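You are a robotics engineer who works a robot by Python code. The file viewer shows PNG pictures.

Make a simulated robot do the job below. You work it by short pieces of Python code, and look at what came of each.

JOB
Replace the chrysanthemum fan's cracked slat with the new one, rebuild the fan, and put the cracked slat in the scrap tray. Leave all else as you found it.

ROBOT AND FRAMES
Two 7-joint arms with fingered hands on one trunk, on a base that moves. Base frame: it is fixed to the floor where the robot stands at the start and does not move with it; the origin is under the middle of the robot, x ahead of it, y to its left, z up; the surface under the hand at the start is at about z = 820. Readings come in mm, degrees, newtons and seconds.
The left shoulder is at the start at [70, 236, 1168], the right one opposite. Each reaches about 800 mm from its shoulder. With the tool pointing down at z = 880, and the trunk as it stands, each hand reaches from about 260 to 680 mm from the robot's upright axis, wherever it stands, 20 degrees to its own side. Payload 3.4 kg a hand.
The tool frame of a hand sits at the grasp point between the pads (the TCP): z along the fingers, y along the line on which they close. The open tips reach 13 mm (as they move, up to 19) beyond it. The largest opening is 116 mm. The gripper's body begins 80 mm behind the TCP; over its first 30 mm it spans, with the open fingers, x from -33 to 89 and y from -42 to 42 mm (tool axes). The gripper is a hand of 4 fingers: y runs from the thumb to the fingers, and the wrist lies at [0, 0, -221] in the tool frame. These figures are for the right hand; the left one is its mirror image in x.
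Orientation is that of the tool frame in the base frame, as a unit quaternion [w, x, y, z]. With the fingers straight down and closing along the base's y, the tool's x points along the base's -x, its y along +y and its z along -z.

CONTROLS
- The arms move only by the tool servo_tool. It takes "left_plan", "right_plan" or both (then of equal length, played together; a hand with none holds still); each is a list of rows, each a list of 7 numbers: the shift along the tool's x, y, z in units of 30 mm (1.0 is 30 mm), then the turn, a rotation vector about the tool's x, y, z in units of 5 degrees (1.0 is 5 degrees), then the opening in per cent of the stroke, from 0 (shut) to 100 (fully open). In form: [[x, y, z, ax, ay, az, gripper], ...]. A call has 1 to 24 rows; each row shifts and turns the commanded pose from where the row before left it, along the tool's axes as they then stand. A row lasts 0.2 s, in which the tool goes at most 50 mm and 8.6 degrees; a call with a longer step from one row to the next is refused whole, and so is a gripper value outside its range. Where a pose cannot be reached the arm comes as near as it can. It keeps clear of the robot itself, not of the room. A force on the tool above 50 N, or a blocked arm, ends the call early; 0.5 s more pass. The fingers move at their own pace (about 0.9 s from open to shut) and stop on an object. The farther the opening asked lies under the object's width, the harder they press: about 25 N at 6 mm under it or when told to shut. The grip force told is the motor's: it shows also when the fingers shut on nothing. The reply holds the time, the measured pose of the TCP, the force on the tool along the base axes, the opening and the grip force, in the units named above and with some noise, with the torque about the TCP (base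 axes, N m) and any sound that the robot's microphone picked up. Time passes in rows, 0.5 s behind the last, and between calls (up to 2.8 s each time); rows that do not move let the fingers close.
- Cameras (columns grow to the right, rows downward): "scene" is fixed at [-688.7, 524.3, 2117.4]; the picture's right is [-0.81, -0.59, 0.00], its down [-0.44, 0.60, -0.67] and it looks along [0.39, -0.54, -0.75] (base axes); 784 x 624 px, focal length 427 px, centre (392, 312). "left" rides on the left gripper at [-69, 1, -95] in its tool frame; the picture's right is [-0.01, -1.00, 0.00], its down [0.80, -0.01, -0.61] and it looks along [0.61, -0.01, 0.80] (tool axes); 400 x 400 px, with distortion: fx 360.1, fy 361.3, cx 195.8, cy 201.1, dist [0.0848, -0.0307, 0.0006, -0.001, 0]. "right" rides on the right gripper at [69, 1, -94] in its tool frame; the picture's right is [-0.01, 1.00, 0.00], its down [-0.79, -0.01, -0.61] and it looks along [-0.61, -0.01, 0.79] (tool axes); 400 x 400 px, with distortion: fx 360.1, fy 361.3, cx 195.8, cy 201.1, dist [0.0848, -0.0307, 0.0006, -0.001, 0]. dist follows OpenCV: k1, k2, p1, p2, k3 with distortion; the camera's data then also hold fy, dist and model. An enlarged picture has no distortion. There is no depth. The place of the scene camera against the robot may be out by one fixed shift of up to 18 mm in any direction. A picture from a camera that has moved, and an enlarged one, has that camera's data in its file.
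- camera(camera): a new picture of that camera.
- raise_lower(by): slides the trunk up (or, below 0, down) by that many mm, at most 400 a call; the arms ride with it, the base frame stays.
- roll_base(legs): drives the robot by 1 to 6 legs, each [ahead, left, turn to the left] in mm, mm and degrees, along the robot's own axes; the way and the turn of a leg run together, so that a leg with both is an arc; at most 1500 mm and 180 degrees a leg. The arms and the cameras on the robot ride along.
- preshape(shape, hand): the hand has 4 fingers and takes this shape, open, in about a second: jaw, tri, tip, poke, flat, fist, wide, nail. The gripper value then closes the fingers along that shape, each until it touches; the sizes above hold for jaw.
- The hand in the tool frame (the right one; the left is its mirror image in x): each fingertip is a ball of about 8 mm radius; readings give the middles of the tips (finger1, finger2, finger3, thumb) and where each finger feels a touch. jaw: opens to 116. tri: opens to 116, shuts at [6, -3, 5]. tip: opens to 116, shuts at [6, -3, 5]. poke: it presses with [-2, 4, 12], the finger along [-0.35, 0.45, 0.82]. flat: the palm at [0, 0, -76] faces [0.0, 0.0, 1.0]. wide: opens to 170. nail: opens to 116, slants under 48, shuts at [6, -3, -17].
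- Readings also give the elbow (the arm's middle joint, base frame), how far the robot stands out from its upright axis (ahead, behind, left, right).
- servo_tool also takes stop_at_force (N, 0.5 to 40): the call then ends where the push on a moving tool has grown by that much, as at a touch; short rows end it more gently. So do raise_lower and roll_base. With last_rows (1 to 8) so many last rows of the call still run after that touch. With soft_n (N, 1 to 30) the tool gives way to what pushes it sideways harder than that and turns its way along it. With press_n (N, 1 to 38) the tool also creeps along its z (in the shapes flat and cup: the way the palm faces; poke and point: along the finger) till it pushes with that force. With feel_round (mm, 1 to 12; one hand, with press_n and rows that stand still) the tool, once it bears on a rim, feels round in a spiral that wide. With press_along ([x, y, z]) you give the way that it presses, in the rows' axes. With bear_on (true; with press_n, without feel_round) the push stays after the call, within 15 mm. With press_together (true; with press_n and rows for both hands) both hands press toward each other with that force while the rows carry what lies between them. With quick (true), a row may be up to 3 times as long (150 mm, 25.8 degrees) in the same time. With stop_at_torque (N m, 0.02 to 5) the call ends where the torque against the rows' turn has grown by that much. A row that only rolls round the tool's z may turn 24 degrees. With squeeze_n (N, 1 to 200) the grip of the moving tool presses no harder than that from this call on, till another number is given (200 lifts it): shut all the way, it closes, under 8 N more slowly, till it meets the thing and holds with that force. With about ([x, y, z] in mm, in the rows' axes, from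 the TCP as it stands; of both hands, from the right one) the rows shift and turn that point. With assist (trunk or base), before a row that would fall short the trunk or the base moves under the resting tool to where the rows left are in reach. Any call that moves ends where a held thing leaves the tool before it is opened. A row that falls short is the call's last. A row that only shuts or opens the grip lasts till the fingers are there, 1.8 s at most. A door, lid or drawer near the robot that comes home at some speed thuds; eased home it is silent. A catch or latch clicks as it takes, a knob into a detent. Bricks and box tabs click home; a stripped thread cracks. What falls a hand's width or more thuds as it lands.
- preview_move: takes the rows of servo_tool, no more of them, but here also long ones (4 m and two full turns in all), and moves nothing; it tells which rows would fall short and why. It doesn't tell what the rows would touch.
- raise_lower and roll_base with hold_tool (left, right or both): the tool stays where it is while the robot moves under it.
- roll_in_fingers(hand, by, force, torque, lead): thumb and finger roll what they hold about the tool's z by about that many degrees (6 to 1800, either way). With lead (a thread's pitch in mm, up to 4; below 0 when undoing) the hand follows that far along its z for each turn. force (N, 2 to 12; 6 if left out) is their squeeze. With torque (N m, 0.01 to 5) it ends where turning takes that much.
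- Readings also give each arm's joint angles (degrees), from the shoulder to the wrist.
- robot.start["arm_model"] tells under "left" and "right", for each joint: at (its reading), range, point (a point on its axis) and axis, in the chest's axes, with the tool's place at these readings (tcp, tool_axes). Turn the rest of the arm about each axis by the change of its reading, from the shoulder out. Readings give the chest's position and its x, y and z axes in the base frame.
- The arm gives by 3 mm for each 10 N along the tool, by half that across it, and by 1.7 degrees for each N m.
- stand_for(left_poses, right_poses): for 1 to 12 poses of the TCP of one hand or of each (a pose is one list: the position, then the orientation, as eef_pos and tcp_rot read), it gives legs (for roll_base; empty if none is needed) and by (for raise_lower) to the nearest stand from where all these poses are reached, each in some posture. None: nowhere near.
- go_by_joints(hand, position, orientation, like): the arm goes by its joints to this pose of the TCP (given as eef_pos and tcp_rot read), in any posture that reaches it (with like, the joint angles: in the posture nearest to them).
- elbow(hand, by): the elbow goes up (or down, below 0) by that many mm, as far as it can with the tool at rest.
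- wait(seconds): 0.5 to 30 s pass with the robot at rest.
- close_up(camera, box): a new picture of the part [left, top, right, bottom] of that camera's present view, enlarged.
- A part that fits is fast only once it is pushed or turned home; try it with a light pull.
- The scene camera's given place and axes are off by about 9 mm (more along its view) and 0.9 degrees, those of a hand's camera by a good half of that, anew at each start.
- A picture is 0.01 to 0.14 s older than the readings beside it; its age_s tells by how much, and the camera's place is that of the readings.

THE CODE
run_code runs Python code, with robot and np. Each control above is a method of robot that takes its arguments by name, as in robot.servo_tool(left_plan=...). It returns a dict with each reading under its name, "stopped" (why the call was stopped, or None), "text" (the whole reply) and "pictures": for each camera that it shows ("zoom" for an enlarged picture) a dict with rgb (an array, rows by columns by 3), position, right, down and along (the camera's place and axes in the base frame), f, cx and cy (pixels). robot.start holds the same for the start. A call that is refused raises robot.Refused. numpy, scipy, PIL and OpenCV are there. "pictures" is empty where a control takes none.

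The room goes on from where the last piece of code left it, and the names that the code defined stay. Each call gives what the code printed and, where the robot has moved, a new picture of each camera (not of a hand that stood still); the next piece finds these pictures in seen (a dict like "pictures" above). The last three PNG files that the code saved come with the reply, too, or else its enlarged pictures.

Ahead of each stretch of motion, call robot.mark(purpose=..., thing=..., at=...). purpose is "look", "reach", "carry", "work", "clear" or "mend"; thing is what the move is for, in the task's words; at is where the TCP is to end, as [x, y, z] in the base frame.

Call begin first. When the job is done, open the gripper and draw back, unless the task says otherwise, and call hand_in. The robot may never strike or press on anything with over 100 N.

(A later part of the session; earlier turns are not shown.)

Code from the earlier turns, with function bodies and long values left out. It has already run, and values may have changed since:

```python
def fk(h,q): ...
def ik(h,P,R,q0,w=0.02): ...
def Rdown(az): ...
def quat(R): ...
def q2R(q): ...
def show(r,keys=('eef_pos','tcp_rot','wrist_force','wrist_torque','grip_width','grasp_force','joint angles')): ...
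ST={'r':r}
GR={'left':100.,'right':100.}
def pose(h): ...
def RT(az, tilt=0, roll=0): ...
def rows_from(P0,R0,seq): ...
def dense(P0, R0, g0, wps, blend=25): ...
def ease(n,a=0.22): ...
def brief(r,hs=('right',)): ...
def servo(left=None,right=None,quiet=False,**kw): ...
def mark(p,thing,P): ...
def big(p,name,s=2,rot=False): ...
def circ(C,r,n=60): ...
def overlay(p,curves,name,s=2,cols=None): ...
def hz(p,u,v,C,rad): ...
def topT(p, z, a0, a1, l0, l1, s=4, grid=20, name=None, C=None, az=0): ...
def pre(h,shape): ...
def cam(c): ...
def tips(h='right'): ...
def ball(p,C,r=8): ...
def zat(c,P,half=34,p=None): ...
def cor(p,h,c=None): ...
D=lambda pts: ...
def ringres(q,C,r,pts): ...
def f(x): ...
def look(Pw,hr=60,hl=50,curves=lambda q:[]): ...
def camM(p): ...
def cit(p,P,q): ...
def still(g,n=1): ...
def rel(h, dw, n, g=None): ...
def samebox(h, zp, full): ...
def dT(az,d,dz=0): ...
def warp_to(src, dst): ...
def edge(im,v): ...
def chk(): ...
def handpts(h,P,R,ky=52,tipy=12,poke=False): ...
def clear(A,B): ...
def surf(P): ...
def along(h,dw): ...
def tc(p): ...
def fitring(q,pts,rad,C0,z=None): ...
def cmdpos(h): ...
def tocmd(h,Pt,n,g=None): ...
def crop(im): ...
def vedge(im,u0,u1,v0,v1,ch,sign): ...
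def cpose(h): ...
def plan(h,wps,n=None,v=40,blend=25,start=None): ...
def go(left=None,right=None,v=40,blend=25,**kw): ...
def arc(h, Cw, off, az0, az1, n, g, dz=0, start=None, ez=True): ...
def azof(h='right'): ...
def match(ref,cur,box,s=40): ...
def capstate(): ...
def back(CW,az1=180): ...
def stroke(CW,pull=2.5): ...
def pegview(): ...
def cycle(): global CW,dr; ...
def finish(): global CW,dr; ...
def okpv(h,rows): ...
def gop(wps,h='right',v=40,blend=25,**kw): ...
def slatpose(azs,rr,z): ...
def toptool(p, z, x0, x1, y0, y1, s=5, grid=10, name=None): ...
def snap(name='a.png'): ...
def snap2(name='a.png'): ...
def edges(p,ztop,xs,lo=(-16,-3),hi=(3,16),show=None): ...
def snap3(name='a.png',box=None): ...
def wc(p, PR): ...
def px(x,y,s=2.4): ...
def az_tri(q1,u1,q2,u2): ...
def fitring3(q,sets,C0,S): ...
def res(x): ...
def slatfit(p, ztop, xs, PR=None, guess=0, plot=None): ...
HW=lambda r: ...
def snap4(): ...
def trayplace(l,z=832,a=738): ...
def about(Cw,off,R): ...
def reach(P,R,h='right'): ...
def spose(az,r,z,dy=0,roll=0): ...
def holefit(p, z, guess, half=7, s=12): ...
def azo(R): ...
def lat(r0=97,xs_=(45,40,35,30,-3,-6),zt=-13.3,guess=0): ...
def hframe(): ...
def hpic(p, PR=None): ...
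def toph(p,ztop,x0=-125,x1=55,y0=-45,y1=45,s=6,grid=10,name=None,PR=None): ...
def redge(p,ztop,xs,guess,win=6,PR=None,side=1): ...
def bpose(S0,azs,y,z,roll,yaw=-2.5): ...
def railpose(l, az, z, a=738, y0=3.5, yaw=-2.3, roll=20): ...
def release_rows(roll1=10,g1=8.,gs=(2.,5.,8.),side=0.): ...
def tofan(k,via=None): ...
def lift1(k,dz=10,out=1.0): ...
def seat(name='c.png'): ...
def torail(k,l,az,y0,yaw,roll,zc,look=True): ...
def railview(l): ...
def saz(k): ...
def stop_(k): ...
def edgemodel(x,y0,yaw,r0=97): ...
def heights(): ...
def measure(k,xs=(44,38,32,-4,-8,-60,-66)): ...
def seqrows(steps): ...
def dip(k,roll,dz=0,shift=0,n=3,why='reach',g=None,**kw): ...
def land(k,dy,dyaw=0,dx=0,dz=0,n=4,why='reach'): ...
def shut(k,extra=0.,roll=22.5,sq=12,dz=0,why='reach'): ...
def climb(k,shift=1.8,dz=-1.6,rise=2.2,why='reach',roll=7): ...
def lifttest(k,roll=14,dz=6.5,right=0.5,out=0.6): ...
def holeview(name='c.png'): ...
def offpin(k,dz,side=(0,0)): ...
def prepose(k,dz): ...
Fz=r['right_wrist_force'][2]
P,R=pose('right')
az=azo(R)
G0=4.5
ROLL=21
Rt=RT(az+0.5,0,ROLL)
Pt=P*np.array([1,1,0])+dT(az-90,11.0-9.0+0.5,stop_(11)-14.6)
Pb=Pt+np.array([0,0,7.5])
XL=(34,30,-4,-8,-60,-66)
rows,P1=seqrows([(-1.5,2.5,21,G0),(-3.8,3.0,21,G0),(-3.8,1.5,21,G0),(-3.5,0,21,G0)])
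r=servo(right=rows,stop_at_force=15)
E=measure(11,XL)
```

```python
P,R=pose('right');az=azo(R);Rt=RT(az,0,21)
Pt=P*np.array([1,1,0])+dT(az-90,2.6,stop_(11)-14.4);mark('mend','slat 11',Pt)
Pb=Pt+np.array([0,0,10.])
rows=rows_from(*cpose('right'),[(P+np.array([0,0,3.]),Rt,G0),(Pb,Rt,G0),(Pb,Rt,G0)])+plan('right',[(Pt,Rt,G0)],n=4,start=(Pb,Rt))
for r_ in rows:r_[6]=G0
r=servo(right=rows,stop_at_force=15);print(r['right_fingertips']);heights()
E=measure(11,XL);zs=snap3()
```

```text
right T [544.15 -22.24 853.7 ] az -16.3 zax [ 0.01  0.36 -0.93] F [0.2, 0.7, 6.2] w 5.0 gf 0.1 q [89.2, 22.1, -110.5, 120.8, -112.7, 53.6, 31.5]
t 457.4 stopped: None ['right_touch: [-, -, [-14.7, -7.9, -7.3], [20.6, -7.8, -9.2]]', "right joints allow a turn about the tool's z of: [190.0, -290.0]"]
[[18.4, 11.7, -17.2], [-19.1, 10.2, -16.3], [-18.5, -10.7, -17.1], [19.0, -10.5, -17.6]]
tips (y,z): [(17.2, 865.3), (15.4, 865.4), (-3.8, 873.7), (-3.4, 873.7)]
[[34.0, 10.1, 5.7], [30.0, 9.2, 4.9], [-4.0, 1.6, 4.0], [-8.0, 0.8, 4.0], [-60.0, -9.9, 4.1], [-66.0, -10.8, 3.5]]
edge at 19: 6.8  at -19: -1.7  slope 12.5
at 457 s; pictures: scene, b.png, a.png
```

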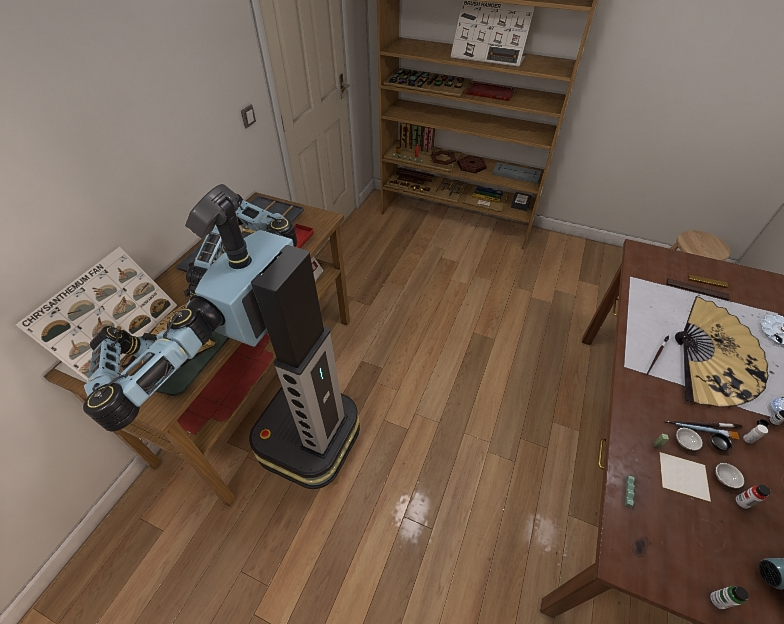

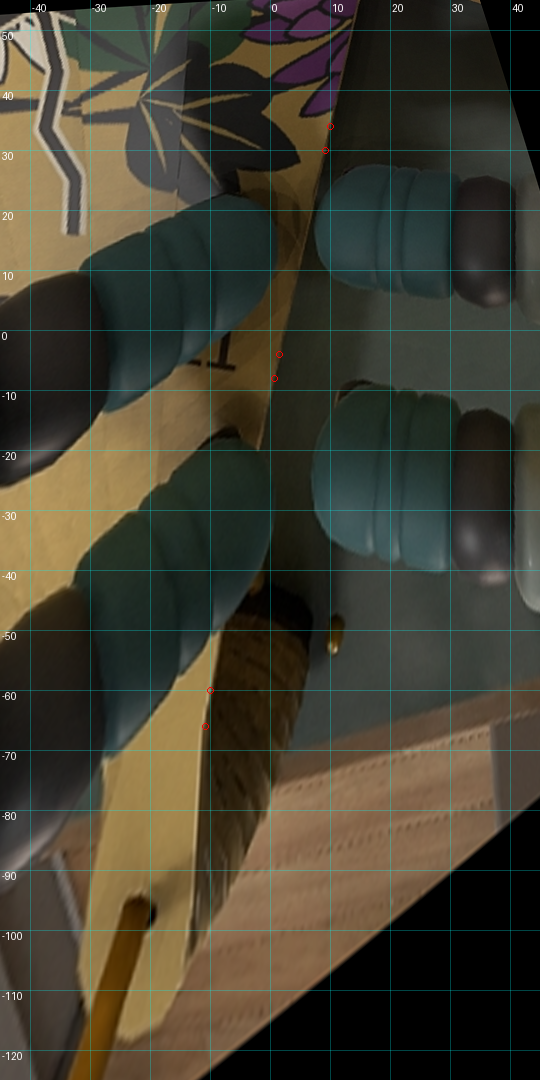

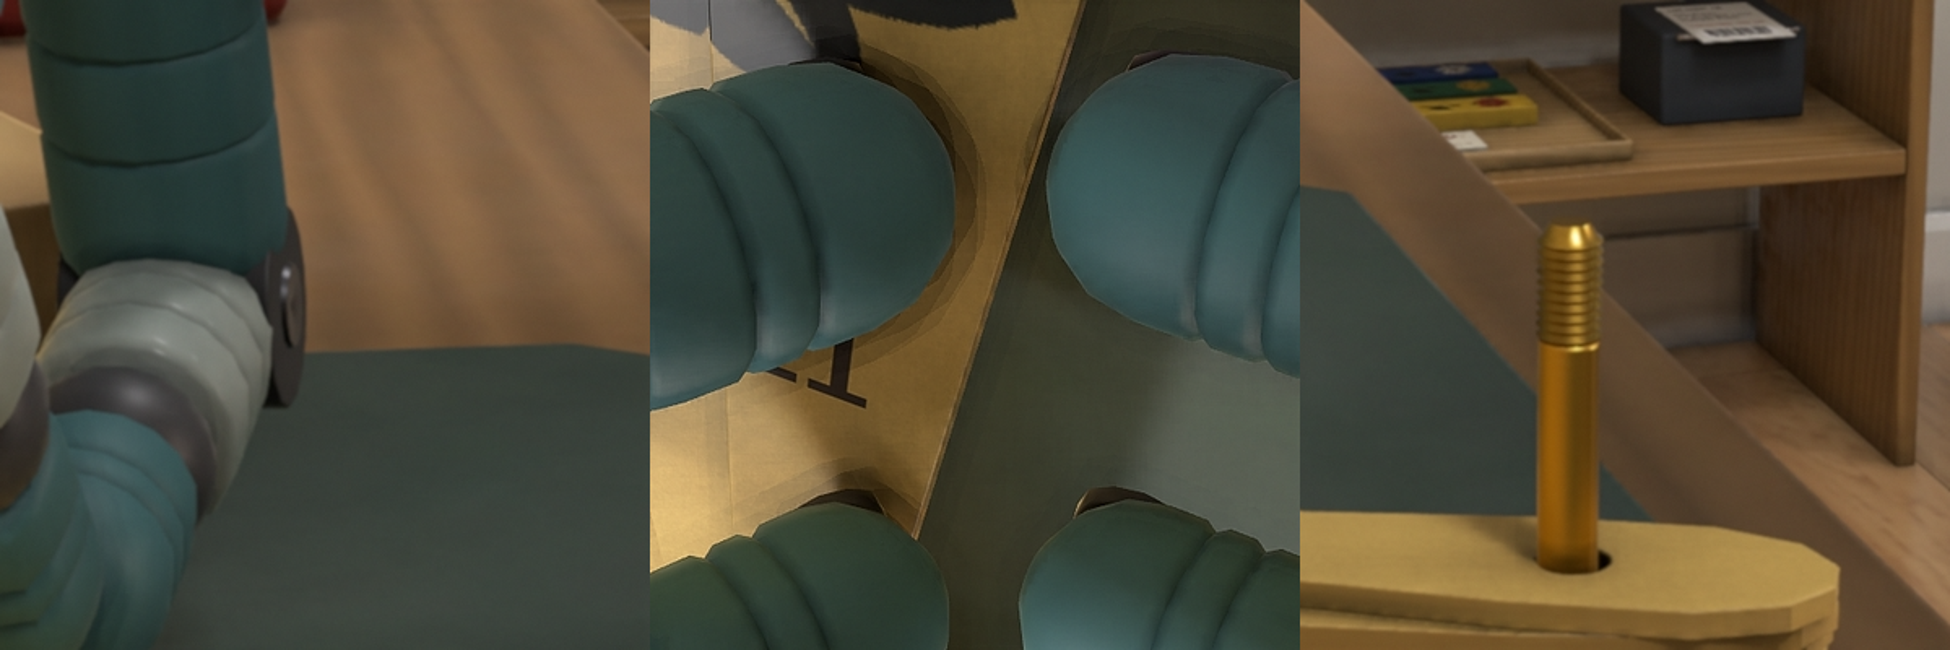

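```python
def slide(k,steps,why='reach',**kw):
    # steps: (shift to the left, dz, roll), rolling about the left nails
    Pc,Rc=cpose('right');az=azo(Rc);ft=np.array(ST['r']['right_fingertips']);g=GR['right']
    off=np.array([0,ft[2:,1].mean()+2.7,ft[2:,2].mean()+9]);L0=Pc+Rc@off
    seq=[(L0-RT(az,0,ro)@off+dT(az-90,-s,dz),RT(az,0,ro),g) for s,dz,ro in steps]
    mark(why,'slat %d'%k,seq[-1][0])
    r=servo(right=rows_from(Pc,Rc,seq)+still(g,1),**kw);print(r['right_fingertips']);heights();return r
r=slide(11,[(2.5,0,21),(5.5,-0.2,20.5),(8,-0.3,19.5),(10,-0.4,18.5)],why='mend')
E=measure(11,XL);zs=snap3()
```

```text
right T [545.26 -16.85 852.7 ] az -16.5 zax [ 0.03  0.32 -0.95] F [-0.2, -9.5, 8.8] w 5.8 gf 0.0 q [89.6, 18.4, -109.7, 118.0, -110.2, 56.6, 31.6]
t 459.0 stopped: None ['right_touch: [[20.0, 8.4, -14.4], -, [-19.5, -5.5, -8.8], [17.8, -7.6, -10.3]]', "right joints allow a turn about the tool's z of: [190.0, -210.0]"]
[[18.3, 13.7, -17.3], [-19.1, 10.2, -16.3], [-19.0, -9.7, -17.8], [19.8, -10.2, -18.3]]
tips (y,z): [(18.5, 864.8), (14.9, 864.8), (-3.5, 872.6), (-3.8, 873.4)]
[[34.0, 14.9, 8.8], [30.0, 14.0, 8.3], [-4.0, 6.4, 5.2], [-8.0, 5.5, 5.2], [-60.0, -4.6, 6.5], [-66.0, -5.8, 3.9]]
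edge at 19: 11.5  at -19: 3.0  slope 12.6
at 459 s; pictures: scene, right, b.png, a.png
```

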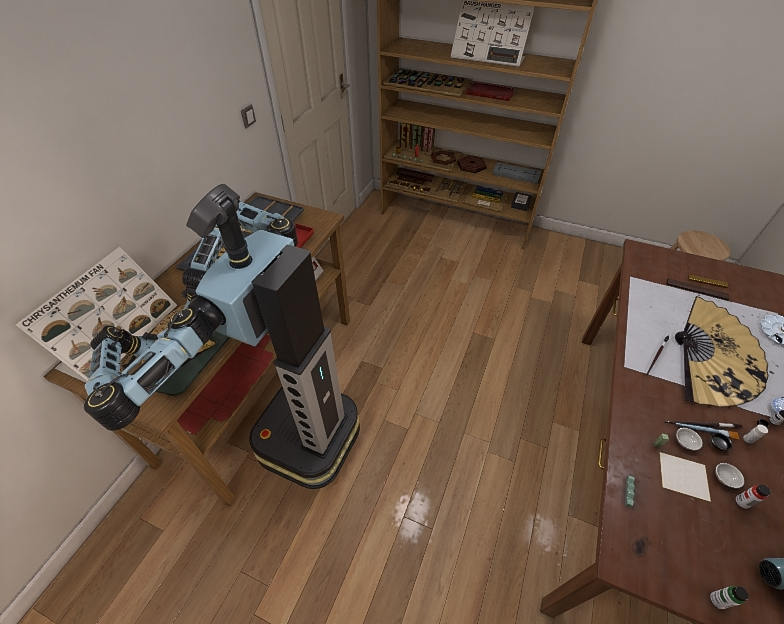

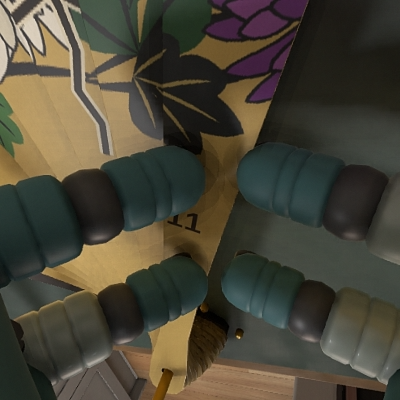

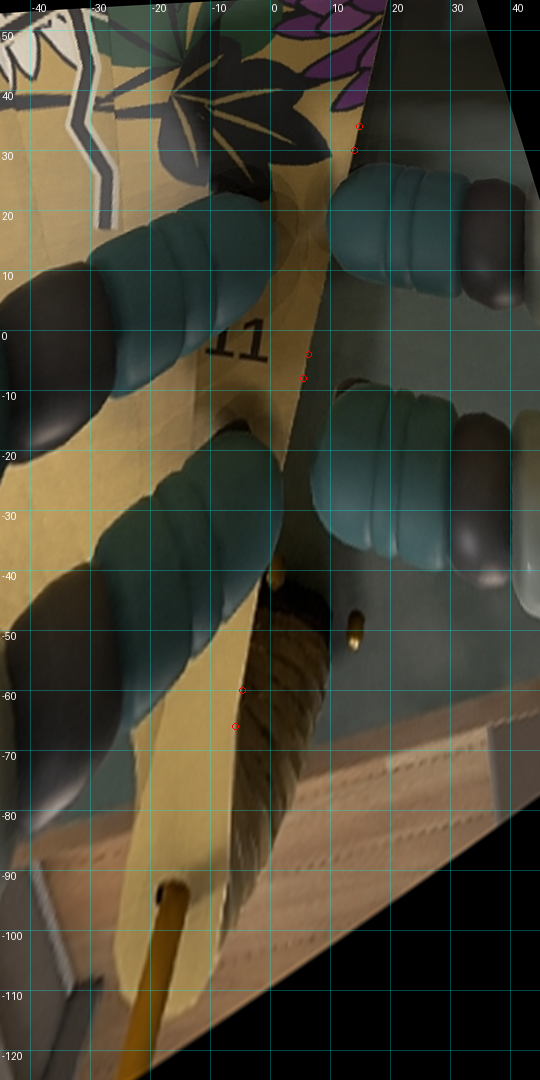

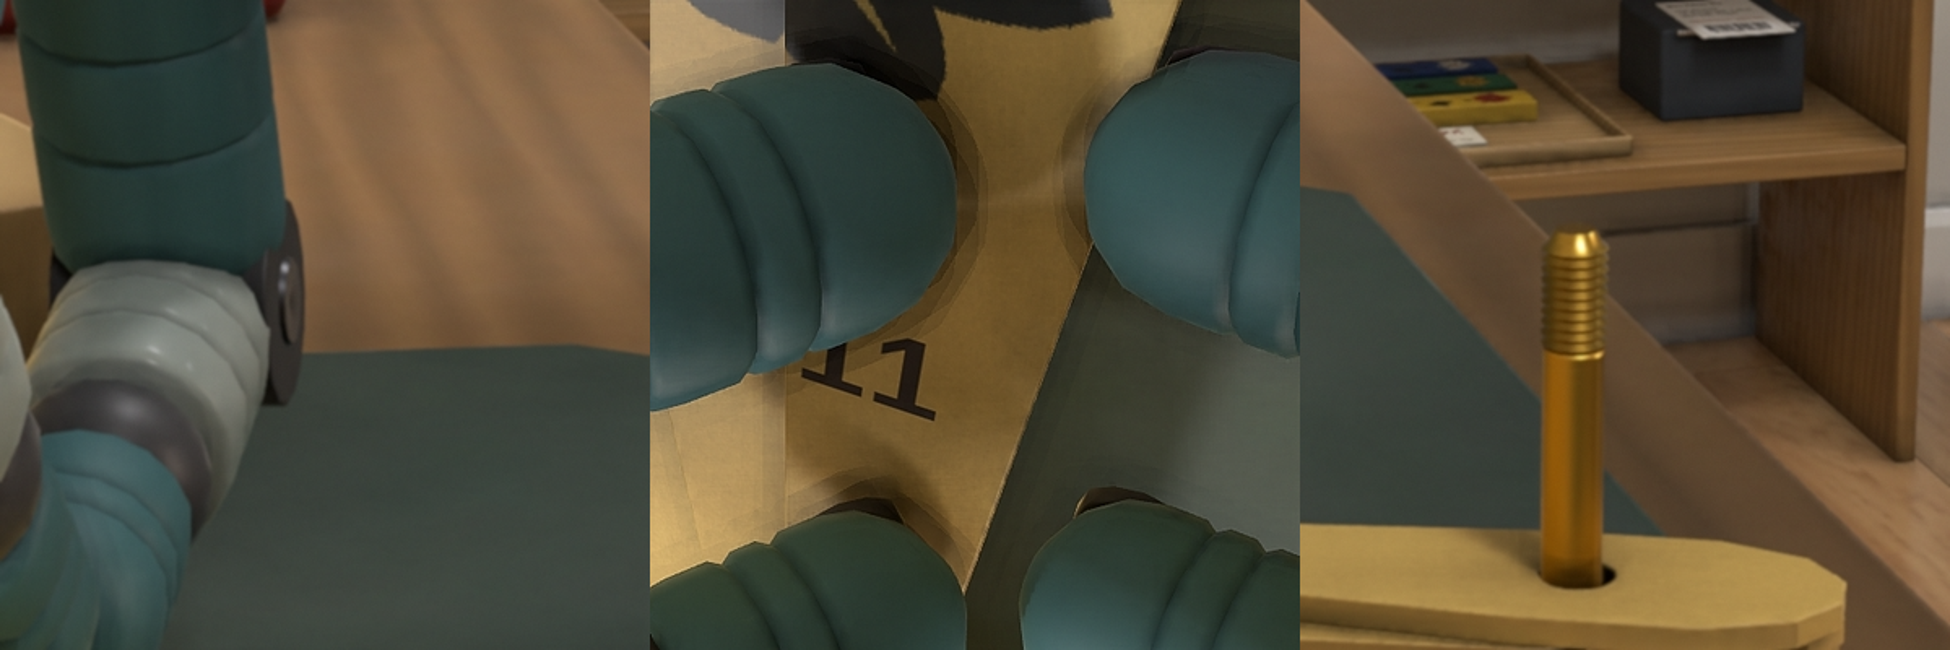

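```python
Pc,Rc=cpose('right');az=azo(Rc)
off=np.array([0,-7.3,-9.]);L0=Pc+Rc@off;R1=RT(az,0,24)
Pa=L0-R1@off+dT(az-90,2.0,0.3);P1=L0-R1@np.array([0,-2.5,-10.])+dT(az-90,3.0,-0.3)
rows=rows_from(Pc,Rc,[((Pc+Pa)/2,RT(az,0,21.3),4.5),(Pa,R1,4.5),(Pa+(P1-Pa)*0.4,R1,1.8),(Pa+(P1-Pa)*0.8,R1,0),(P1,R1,0)])+still(0,3)
mark('mend','slat 11',P1)
r=servo(right=rows,squeeze_n=12);print(r['right_fingertips']);heights()
E=measure(11,XL);zs=snap3()
```

```text
right T [546.   -13.53 854.4 ] az -16.7 zax [ 0.03  0.4  -0.91] F [-3.5, -10.2, 5.5] w 2.2 gf 4.9 q [87.9, 21.8, -110.2, 120.5, -116.2, 52.4, 33.4]
t 460.7 stopped: None ['right_touch: [[19.4, 9.6, -16.0], [-17.2, 1.2, -14.0], -, [18.5, -2.7, -10.8]]', "right joints allow a turn about the tool's z of: [190.0, -290.0]"]
[[18.5, 14.1, -17.8], [-18.7, 5.6, -18.8], [-19.4, -7.6, -19.1], [19.1, -5.8, -19.8]]
tips (y,z): [(20.1, 864.9), (12.7, 869.3), (0.8, 875.0), (2.7, 874.8)]
[[34.0, 11.9, 0.1], [30.0, 6.8, 0.5], [-4.0, 8.9, 4.0], [-8.0, 8.0, 4.0], [-60.0, -2.3, 4.2], [-66.0, -3.3, 4.1]]
edge at 19: 9.1  at -19: 7.9  slope 1.8
at 461 s; pictures: scene, right, b.png, a.png
```

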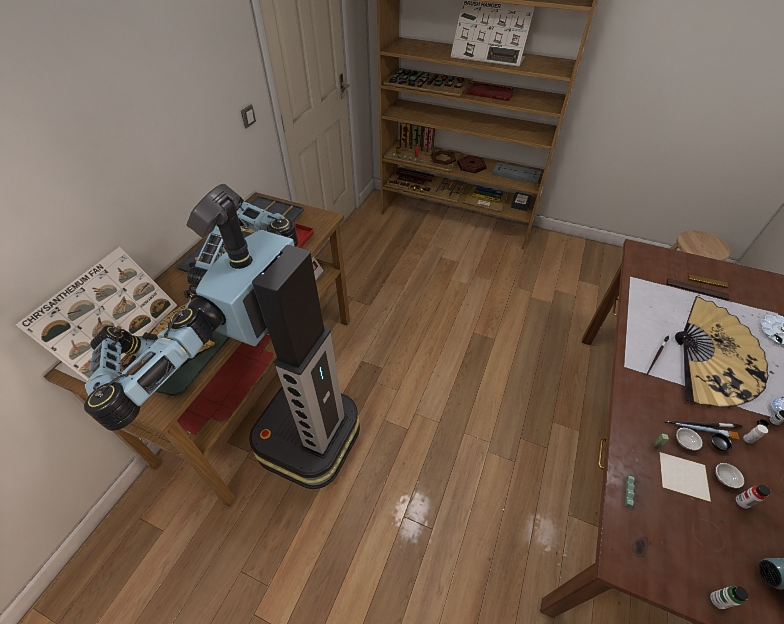

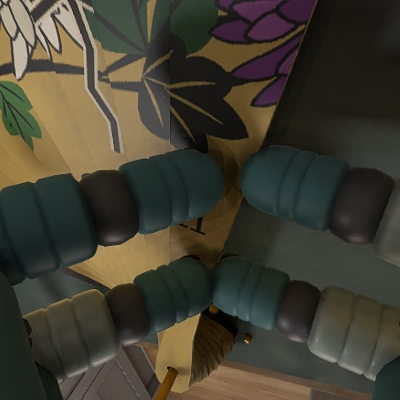

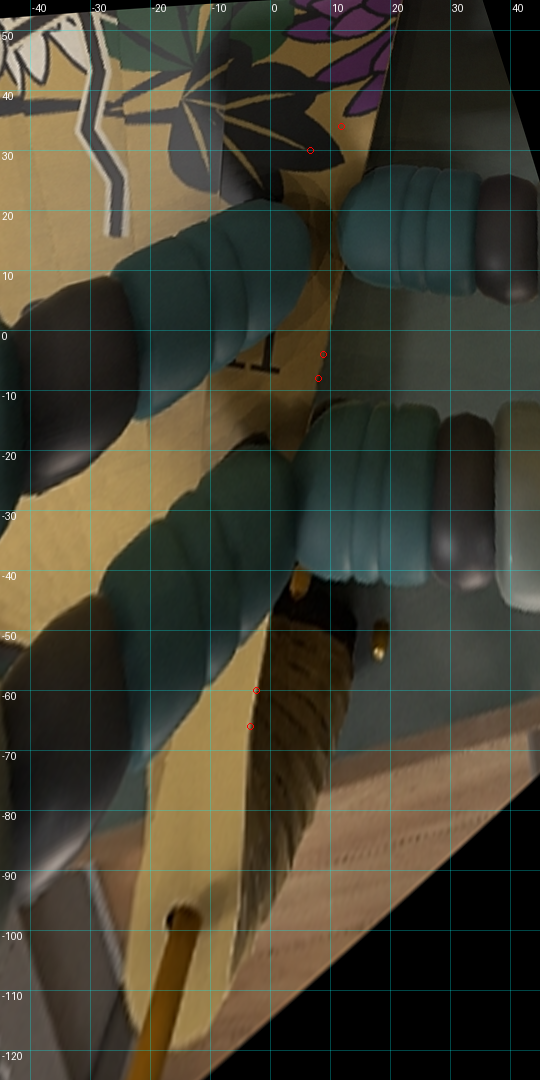

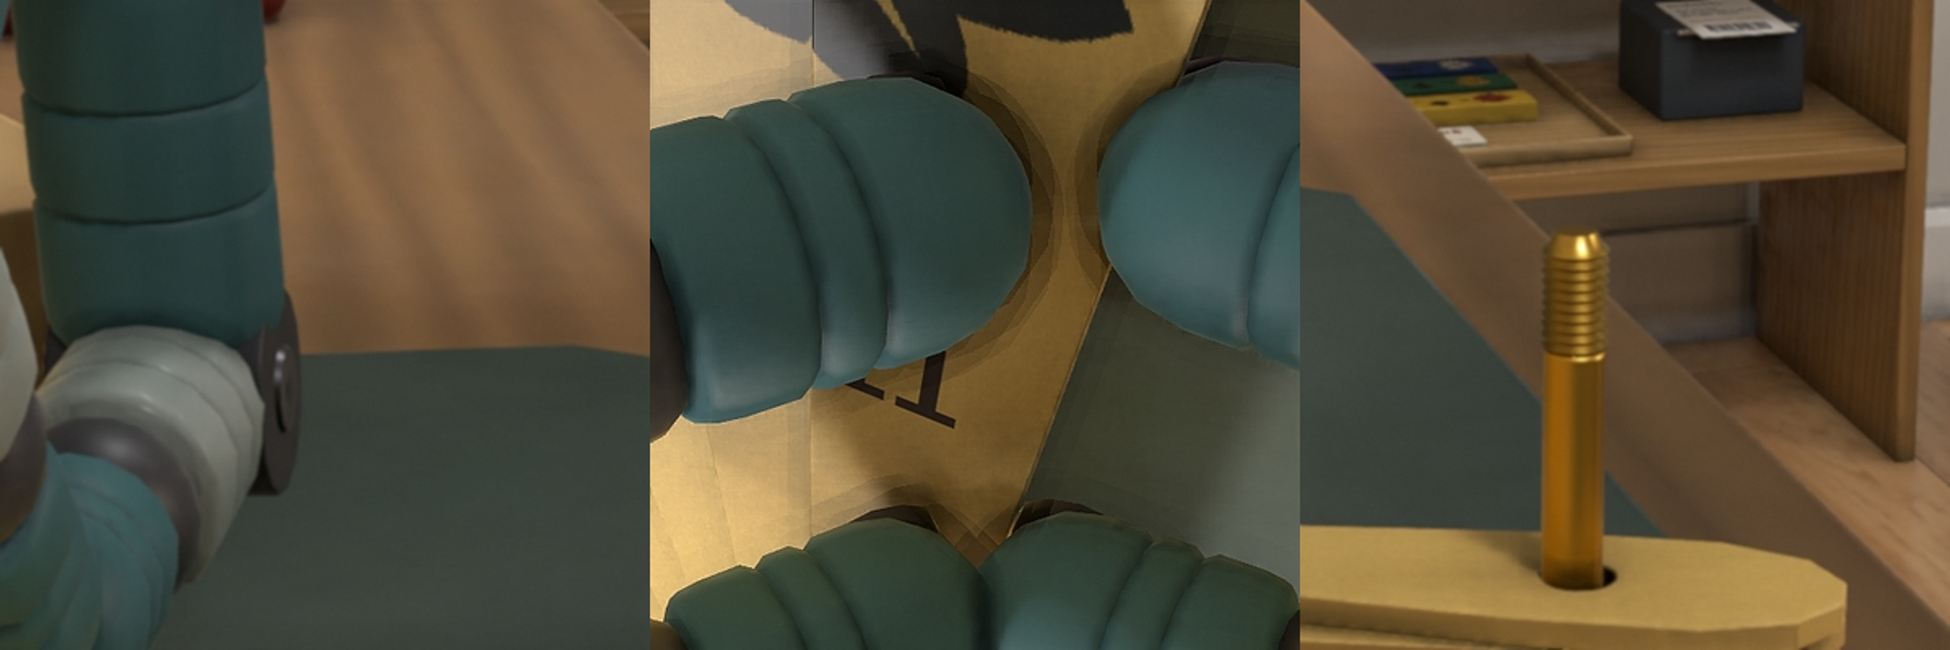

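```python
r=slide(11,[(0,0,21),(0,-0.2,18),(0,-0.4,15),(0,-0.5,12)],why='mend')
Y0=-3
E=measure(11,XL);zs=snap3()
```

```text
right T [545.84 -16.06 851.7 ] az -16.9 zax [ 0.01  0.21 -0.98] F [-1.9, -9.2, 7.8] w 1.6 gf 5.0 q [90.4, 13.5, -108.6, 113.0, -103.2, 62.4, 29.3]
t 462.0 stopped: None ['right_touch: [[19.2, 8.6, -13.9], [-17.2, 1.9, -12.1], -, [18.3, -1.6, -10.4]]', "right joints allow a turn about the tool's z of: [150.0, -200.0]"]
[[18.6, 13.5, -19.4], [-18.7, 5.6, -18.8], [-18.7, -4.6, -19.7], [19.3, -6.4, -19.5]]
tips (y,z): [(17.2, 867.9), (9.4, 869.0), (-0.4, 872.0), (-2.2, 872.1)]
[[34.0, 14.8, 9.3], [30.0, 14.0, 7.5], [-4.0, 6.6, 4.8], [-8.0, 5.8, 3.8], [-60.0, -4.1, 5.3], [-66.0, -5.0, 4.9]]
edge at 19: 11.6  at -19: 3.4  slope 12.2
at 462 s; pictures: scene, right, b.png, a.png
```

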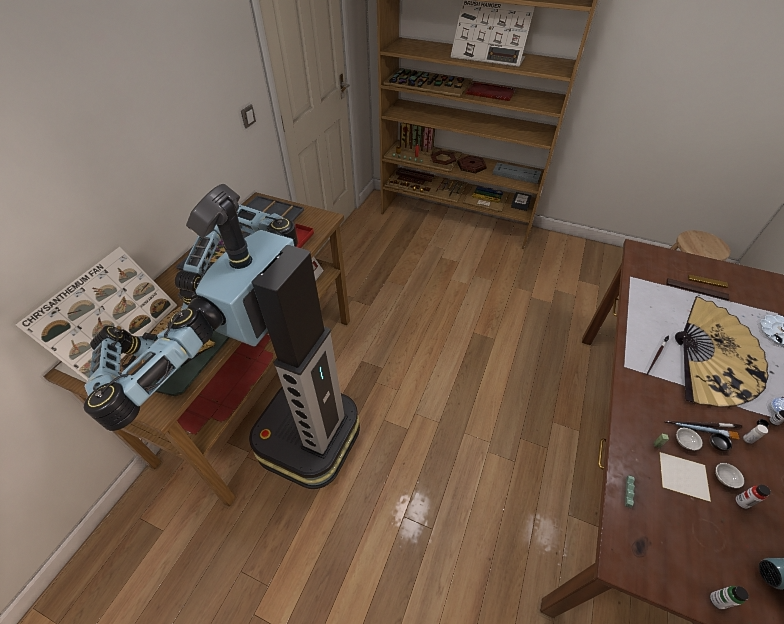

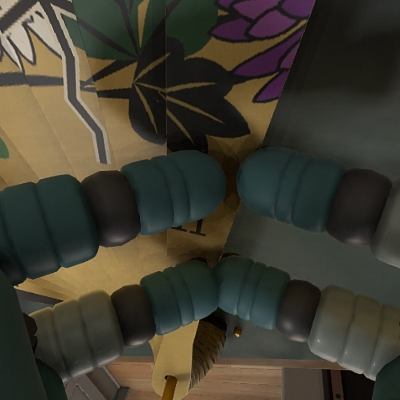

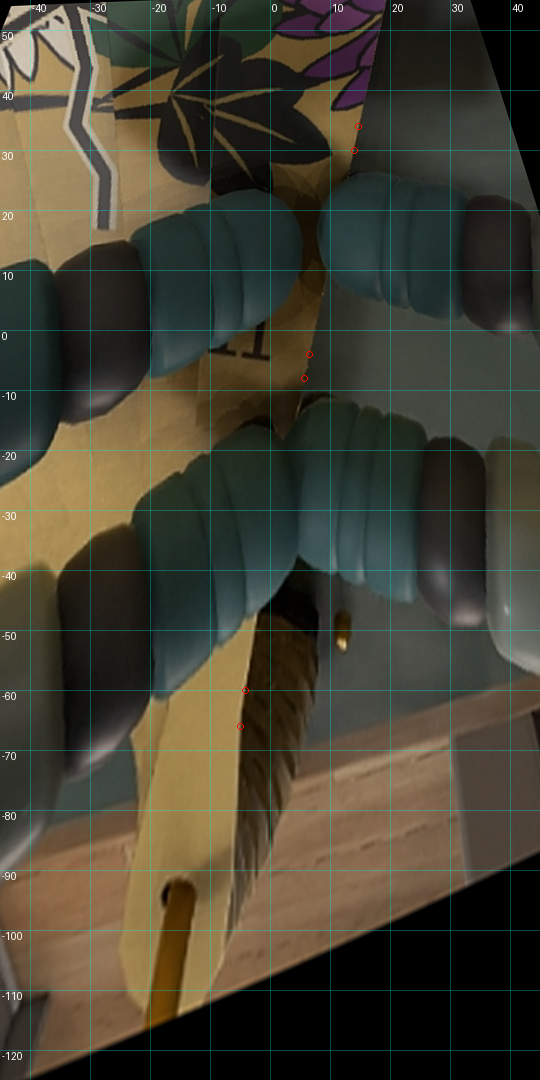

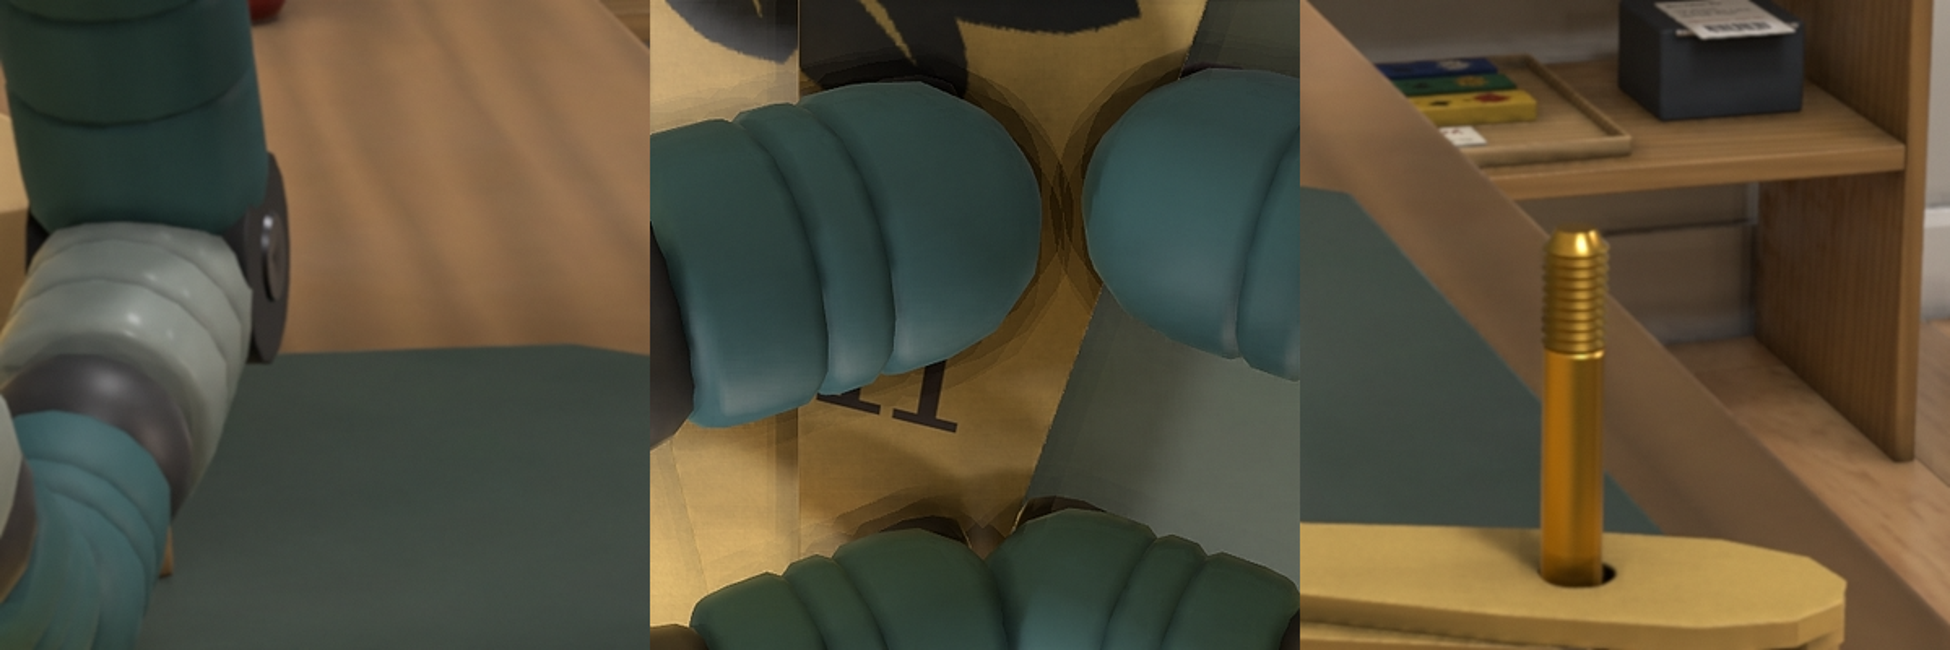

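```python
P,R=pose('right');az=azo(R)
G0=19.;ROLL=12;YAW=4.2;Y0=-0.2
Rt=RT(az-3.7,0,ROLL);Pb=P*np.array([1,1,0])+dT(az-90,-1.6,stop_(10)-12.2+7)
mark('mend','slat 11',Pb)
Pc,Rc=cpose('right')
rows=rows_from(Pc,Rc,[(P+dT(az-90,0.5,1.5),R,G0),((P+Pb)/2+np.array([0,0,2.]),RT(az-1.8,0,ROLL),G0),(Pb,Rt,G0)])
r=servo(right=rows,stop_at_force=15);print(r['right_fingertips']);heights()
XH=(34,28,22,-12,-18,-70)
E=measure(11,XH);zs=snap3()
```

```text
right T [547.38 -14.66 857.9 ] az -20.1 zax [ 0.03  0.2  -0.98] F [0.2, -0.2, -0.2] w 22.2 gf 0.1 q [91.3, 13.2, -108.8, 113.4, -103.3, 62.5, 33.1]
t 463.0 stopped: None ["right joints allow a turn about the tool's z of: [180.0, -200.0]"]
[[19.1, 20.4, -17.4], [-19.0, 18.9, -17.1], [-19.4, -19.0, -17.3], [19.0, -18.3, -17.1]]
tips (y,z): [(23.5, 870.8), (22.0, 870.8), (-15.1, 878.7), (-14.5, 878.3)]
[[34.0, 14.8, 9.6], [28.0, 13.9, 7.3], [22.0, 12.9, 5.4], [-12.0, 7.4, 7.5], [-18.0, 6.4, 7.6], [-70.0, -0.1, 4.3]]
edge at 19: 12.4  at -19: 6.3  slope 9.2
at 463 s; pictures: scene, right, b.png, a.png
```

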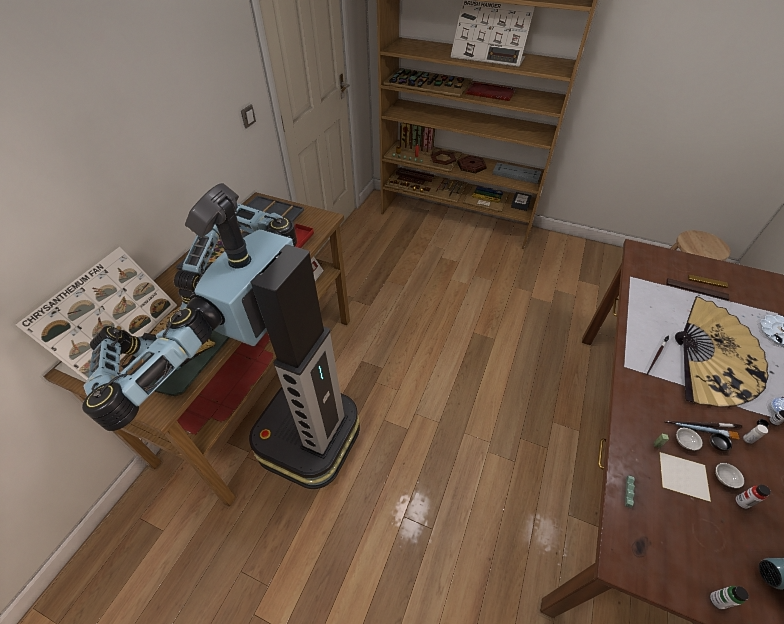

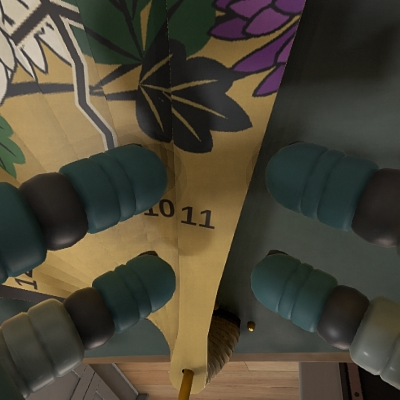

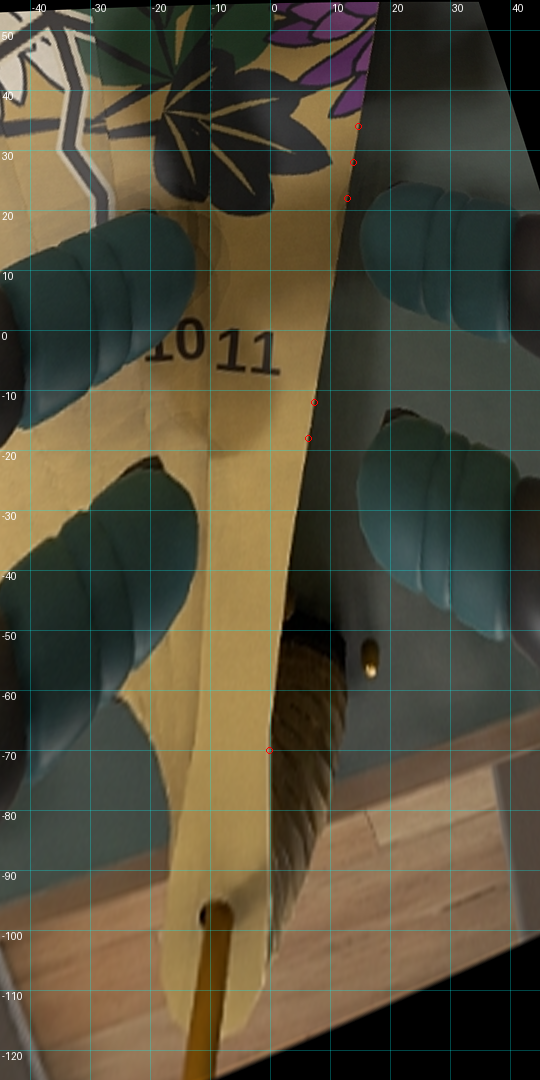

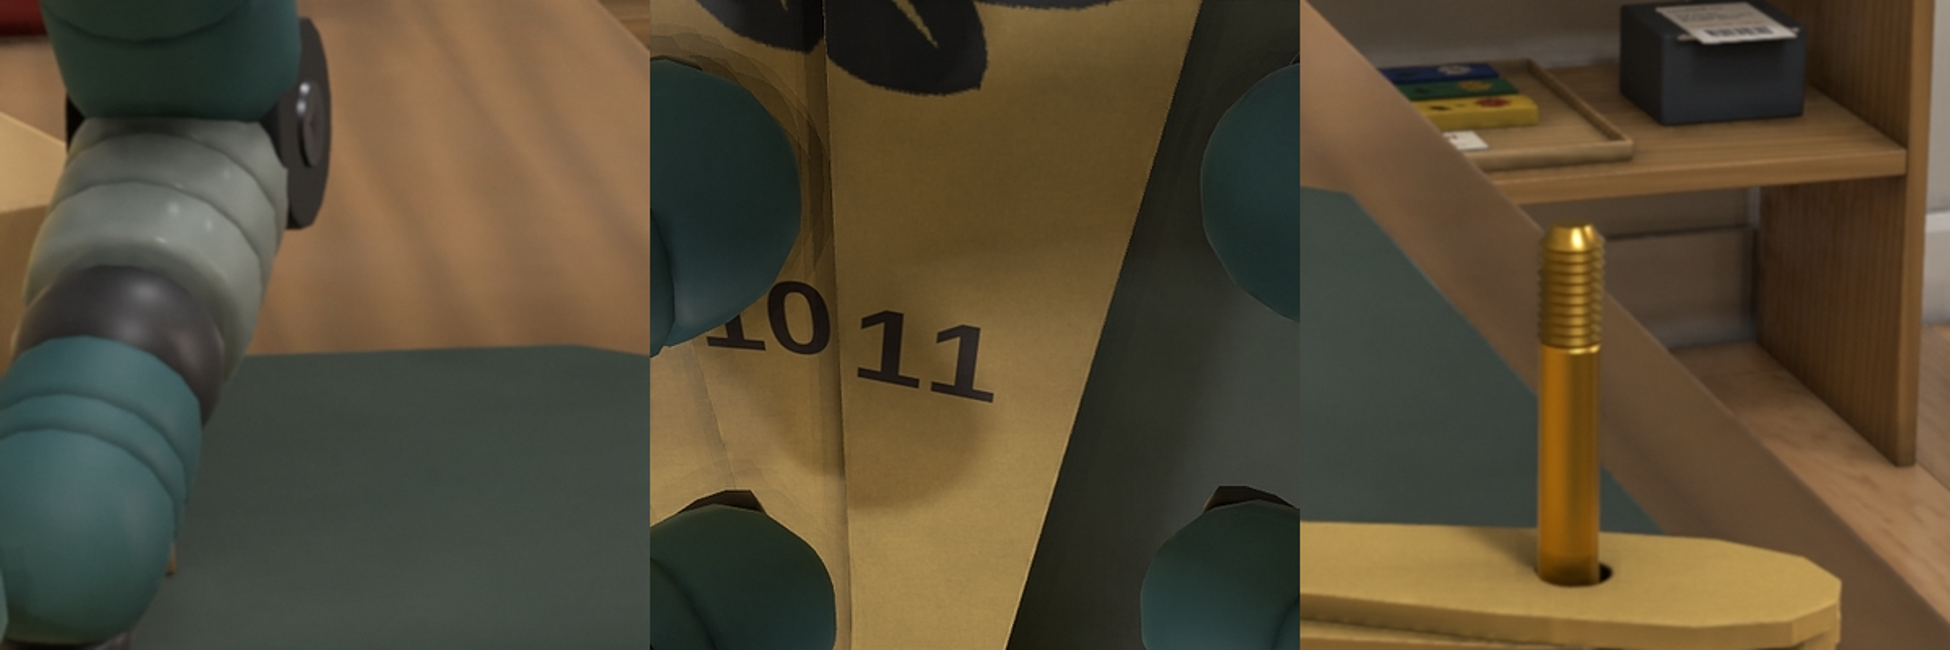

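```python
P,R=pose('right');az=azo(R)
G0=3.5;ROLL=27;YAW=7.5;Y0=-6.5
Rt=RT(az+3.0,0,ROLL);Pb=P*np.array([1,1,0])+dT(az-90,12.4-7.5+1.0,stop_(11)-0.5)+dT(az,-2)
mark('mend','slat 11',Pb)
rows=plan('right',[(Pb,Rt,G0)],n=4)
for r_,g in zip(rows,[19,19,G0,G0]):r_[6]=float(g)
r=servo(right=rows+still(G0,1),stop_at_force=15);print(r['right_fingertips']);heights()
E=measure(11,XH);zs=snap3()
```

```text
right T [543.42 -19.1  864.3 ] az -17.3 zax [ 0.04  0.45 -0.89] F [0.3, 0.3, -0.7] w 4.1 gf 0.1 q [88.4, 25.8, -110.7, 124.9, -120.1, 50.4, 36.1]
t 464.6 stopped: None ["right joints allow a turn about the tool's z of: [190.0, -290.0]"]
[[18.7, 10.3, -17.0], [-18.6, 10.4, -18.5], [-19.3, -10.5, -16.9], [18.7, -10.1, -16.8]]
tips (y,z): [(16.9, 874.8), (17.7, 876.1), (-1.7, 884.1), (-1.4, 883.9)]
[[34.0, 10.4, 5.0], [28.0, 9.1, 4.9], [22.0, 8.0, 3.9], [-12.0, 0.6, 4.9], [-18.0, -0.5, 4.6], [-70.0, -9.2, 3.5]]
edge at 19: 7.3  at -19: -0.8  slope 11.9
at 465 s; pictures: scene, right, b.png, a.png
```

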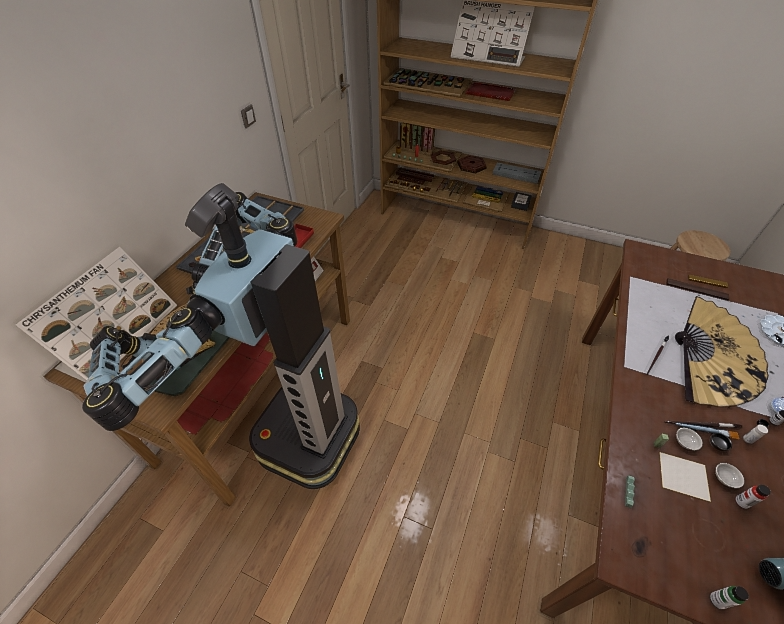

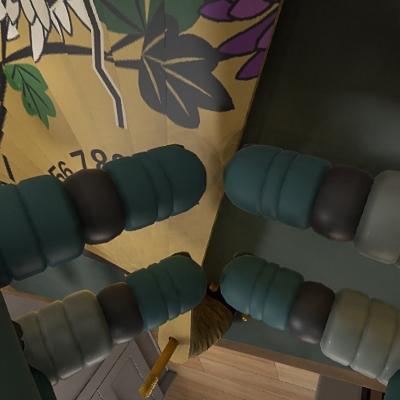

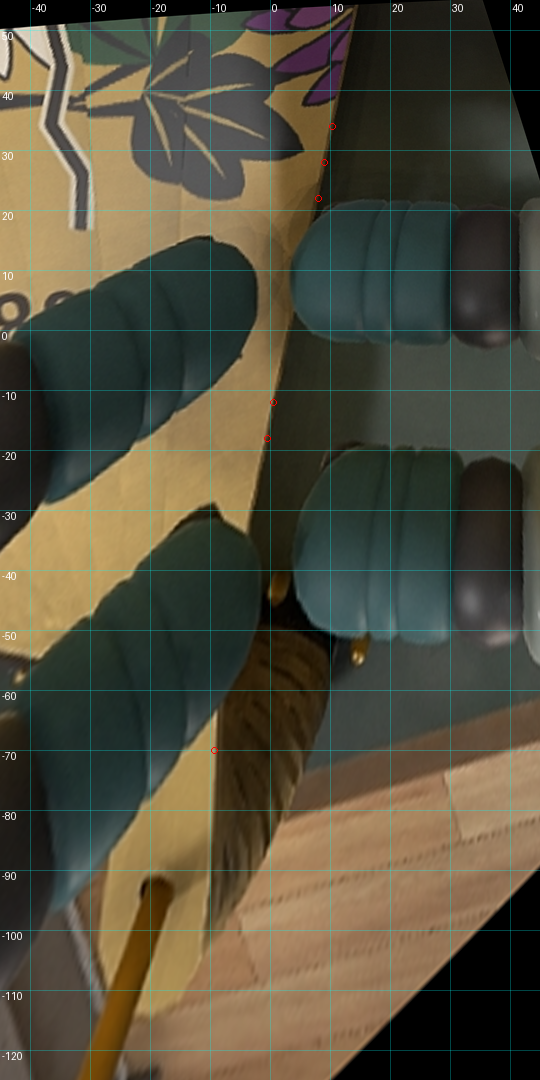

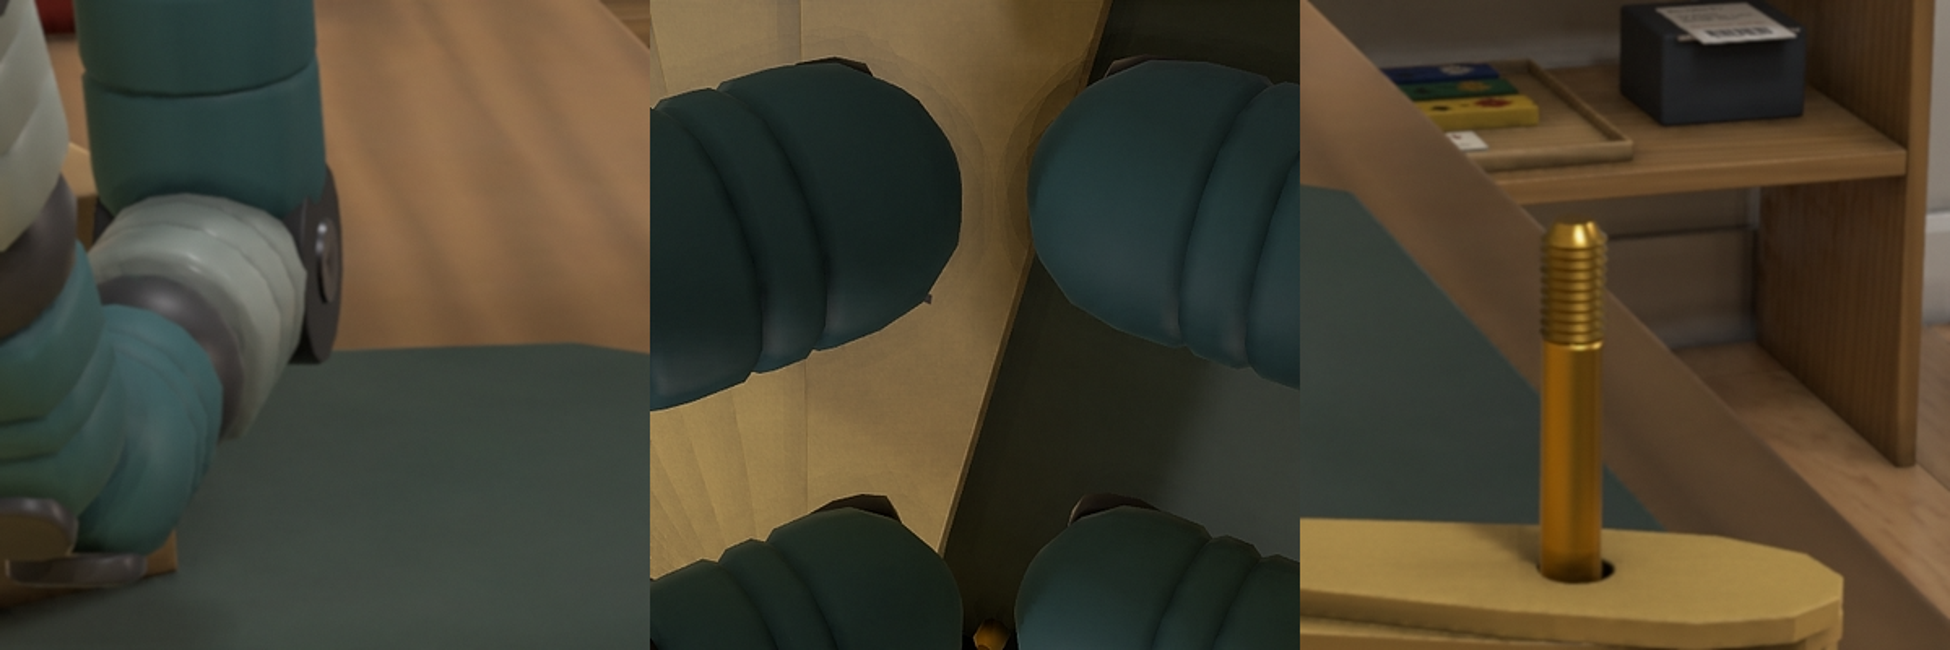

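```python
def land(k,dy,dyaw=0,dx=0,dz=0,lead=1.3,why='reach'):
    P,R=pose('right');az=azo(R);Rt=RT(az+dyaw,0,ROLL)
    Pt=P*np.array([1,1,0])+dT(az-90,dy,stop_(k)-13.2+dz)+dT(az,dx);P1=Pt+dT(az-90,-lead)
    mark(why,'slat %d'%k,P1)
    rows=rows_from(*cpose('right'),[(Pt+np.array([0,0,10.5]),Rt,G0),(Pt+np.array([0,0,7.]),Rt,G0),(Pt+np.array([0,0,3.8]),Rt,G0),((Pt+P1)/2+np.array([0,0,1.5]),Rt,G0),(P1,Rt,G0)])
    r=servo(right=rows,stop_at_force=15);print(r['right_fingertips']);heights();return r
r=land(11,0.0,why='mend');E=measure(11,XL);zs=snap3()
```

```text
right T [543.74 -18.15 854.2 ] az -17.3 zax [ 0.04  0.45 -0.89] F [0.0, -1.3, 2.6] w 3.9 gf 0.1 q [86.9, 25.0, -111.4, 123.5, -121.9, 49.8, 36.3]
t 466.2 stopped: None ['right_touch: [[20.0, 3.8, -14.2], -, [-20.0, -6.1, -8.6], [18.4, -7.0, -9.4]]', "right joints allow a turn about the tool's z of: [190.0, -290.0]"]
[[18.7, 10.3, -17.0], [-19.4, 9.6, -16.7], [-19.3, -10.5, -16.9], [18.7, -10.1, -16.8]]
tips (y,z): [(16.9, 864.7), (16.1, 864.7), (-1.7, 874.0), (-1.4, 873.8)]
[[34.0, 12.0, 4.9], [30.0, 11.1, 5.4], [-4.0, 4.5, 3.9], [-8.0, 3.7, 3.4], [-60.0, -6.5, 3.7], [-66.0, -7.5, 3.8]]
edge at 19: 9.0  at -19: 1.5  slope 11.1
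at 466 s; pictures: scene, right, b.png, a.png
```

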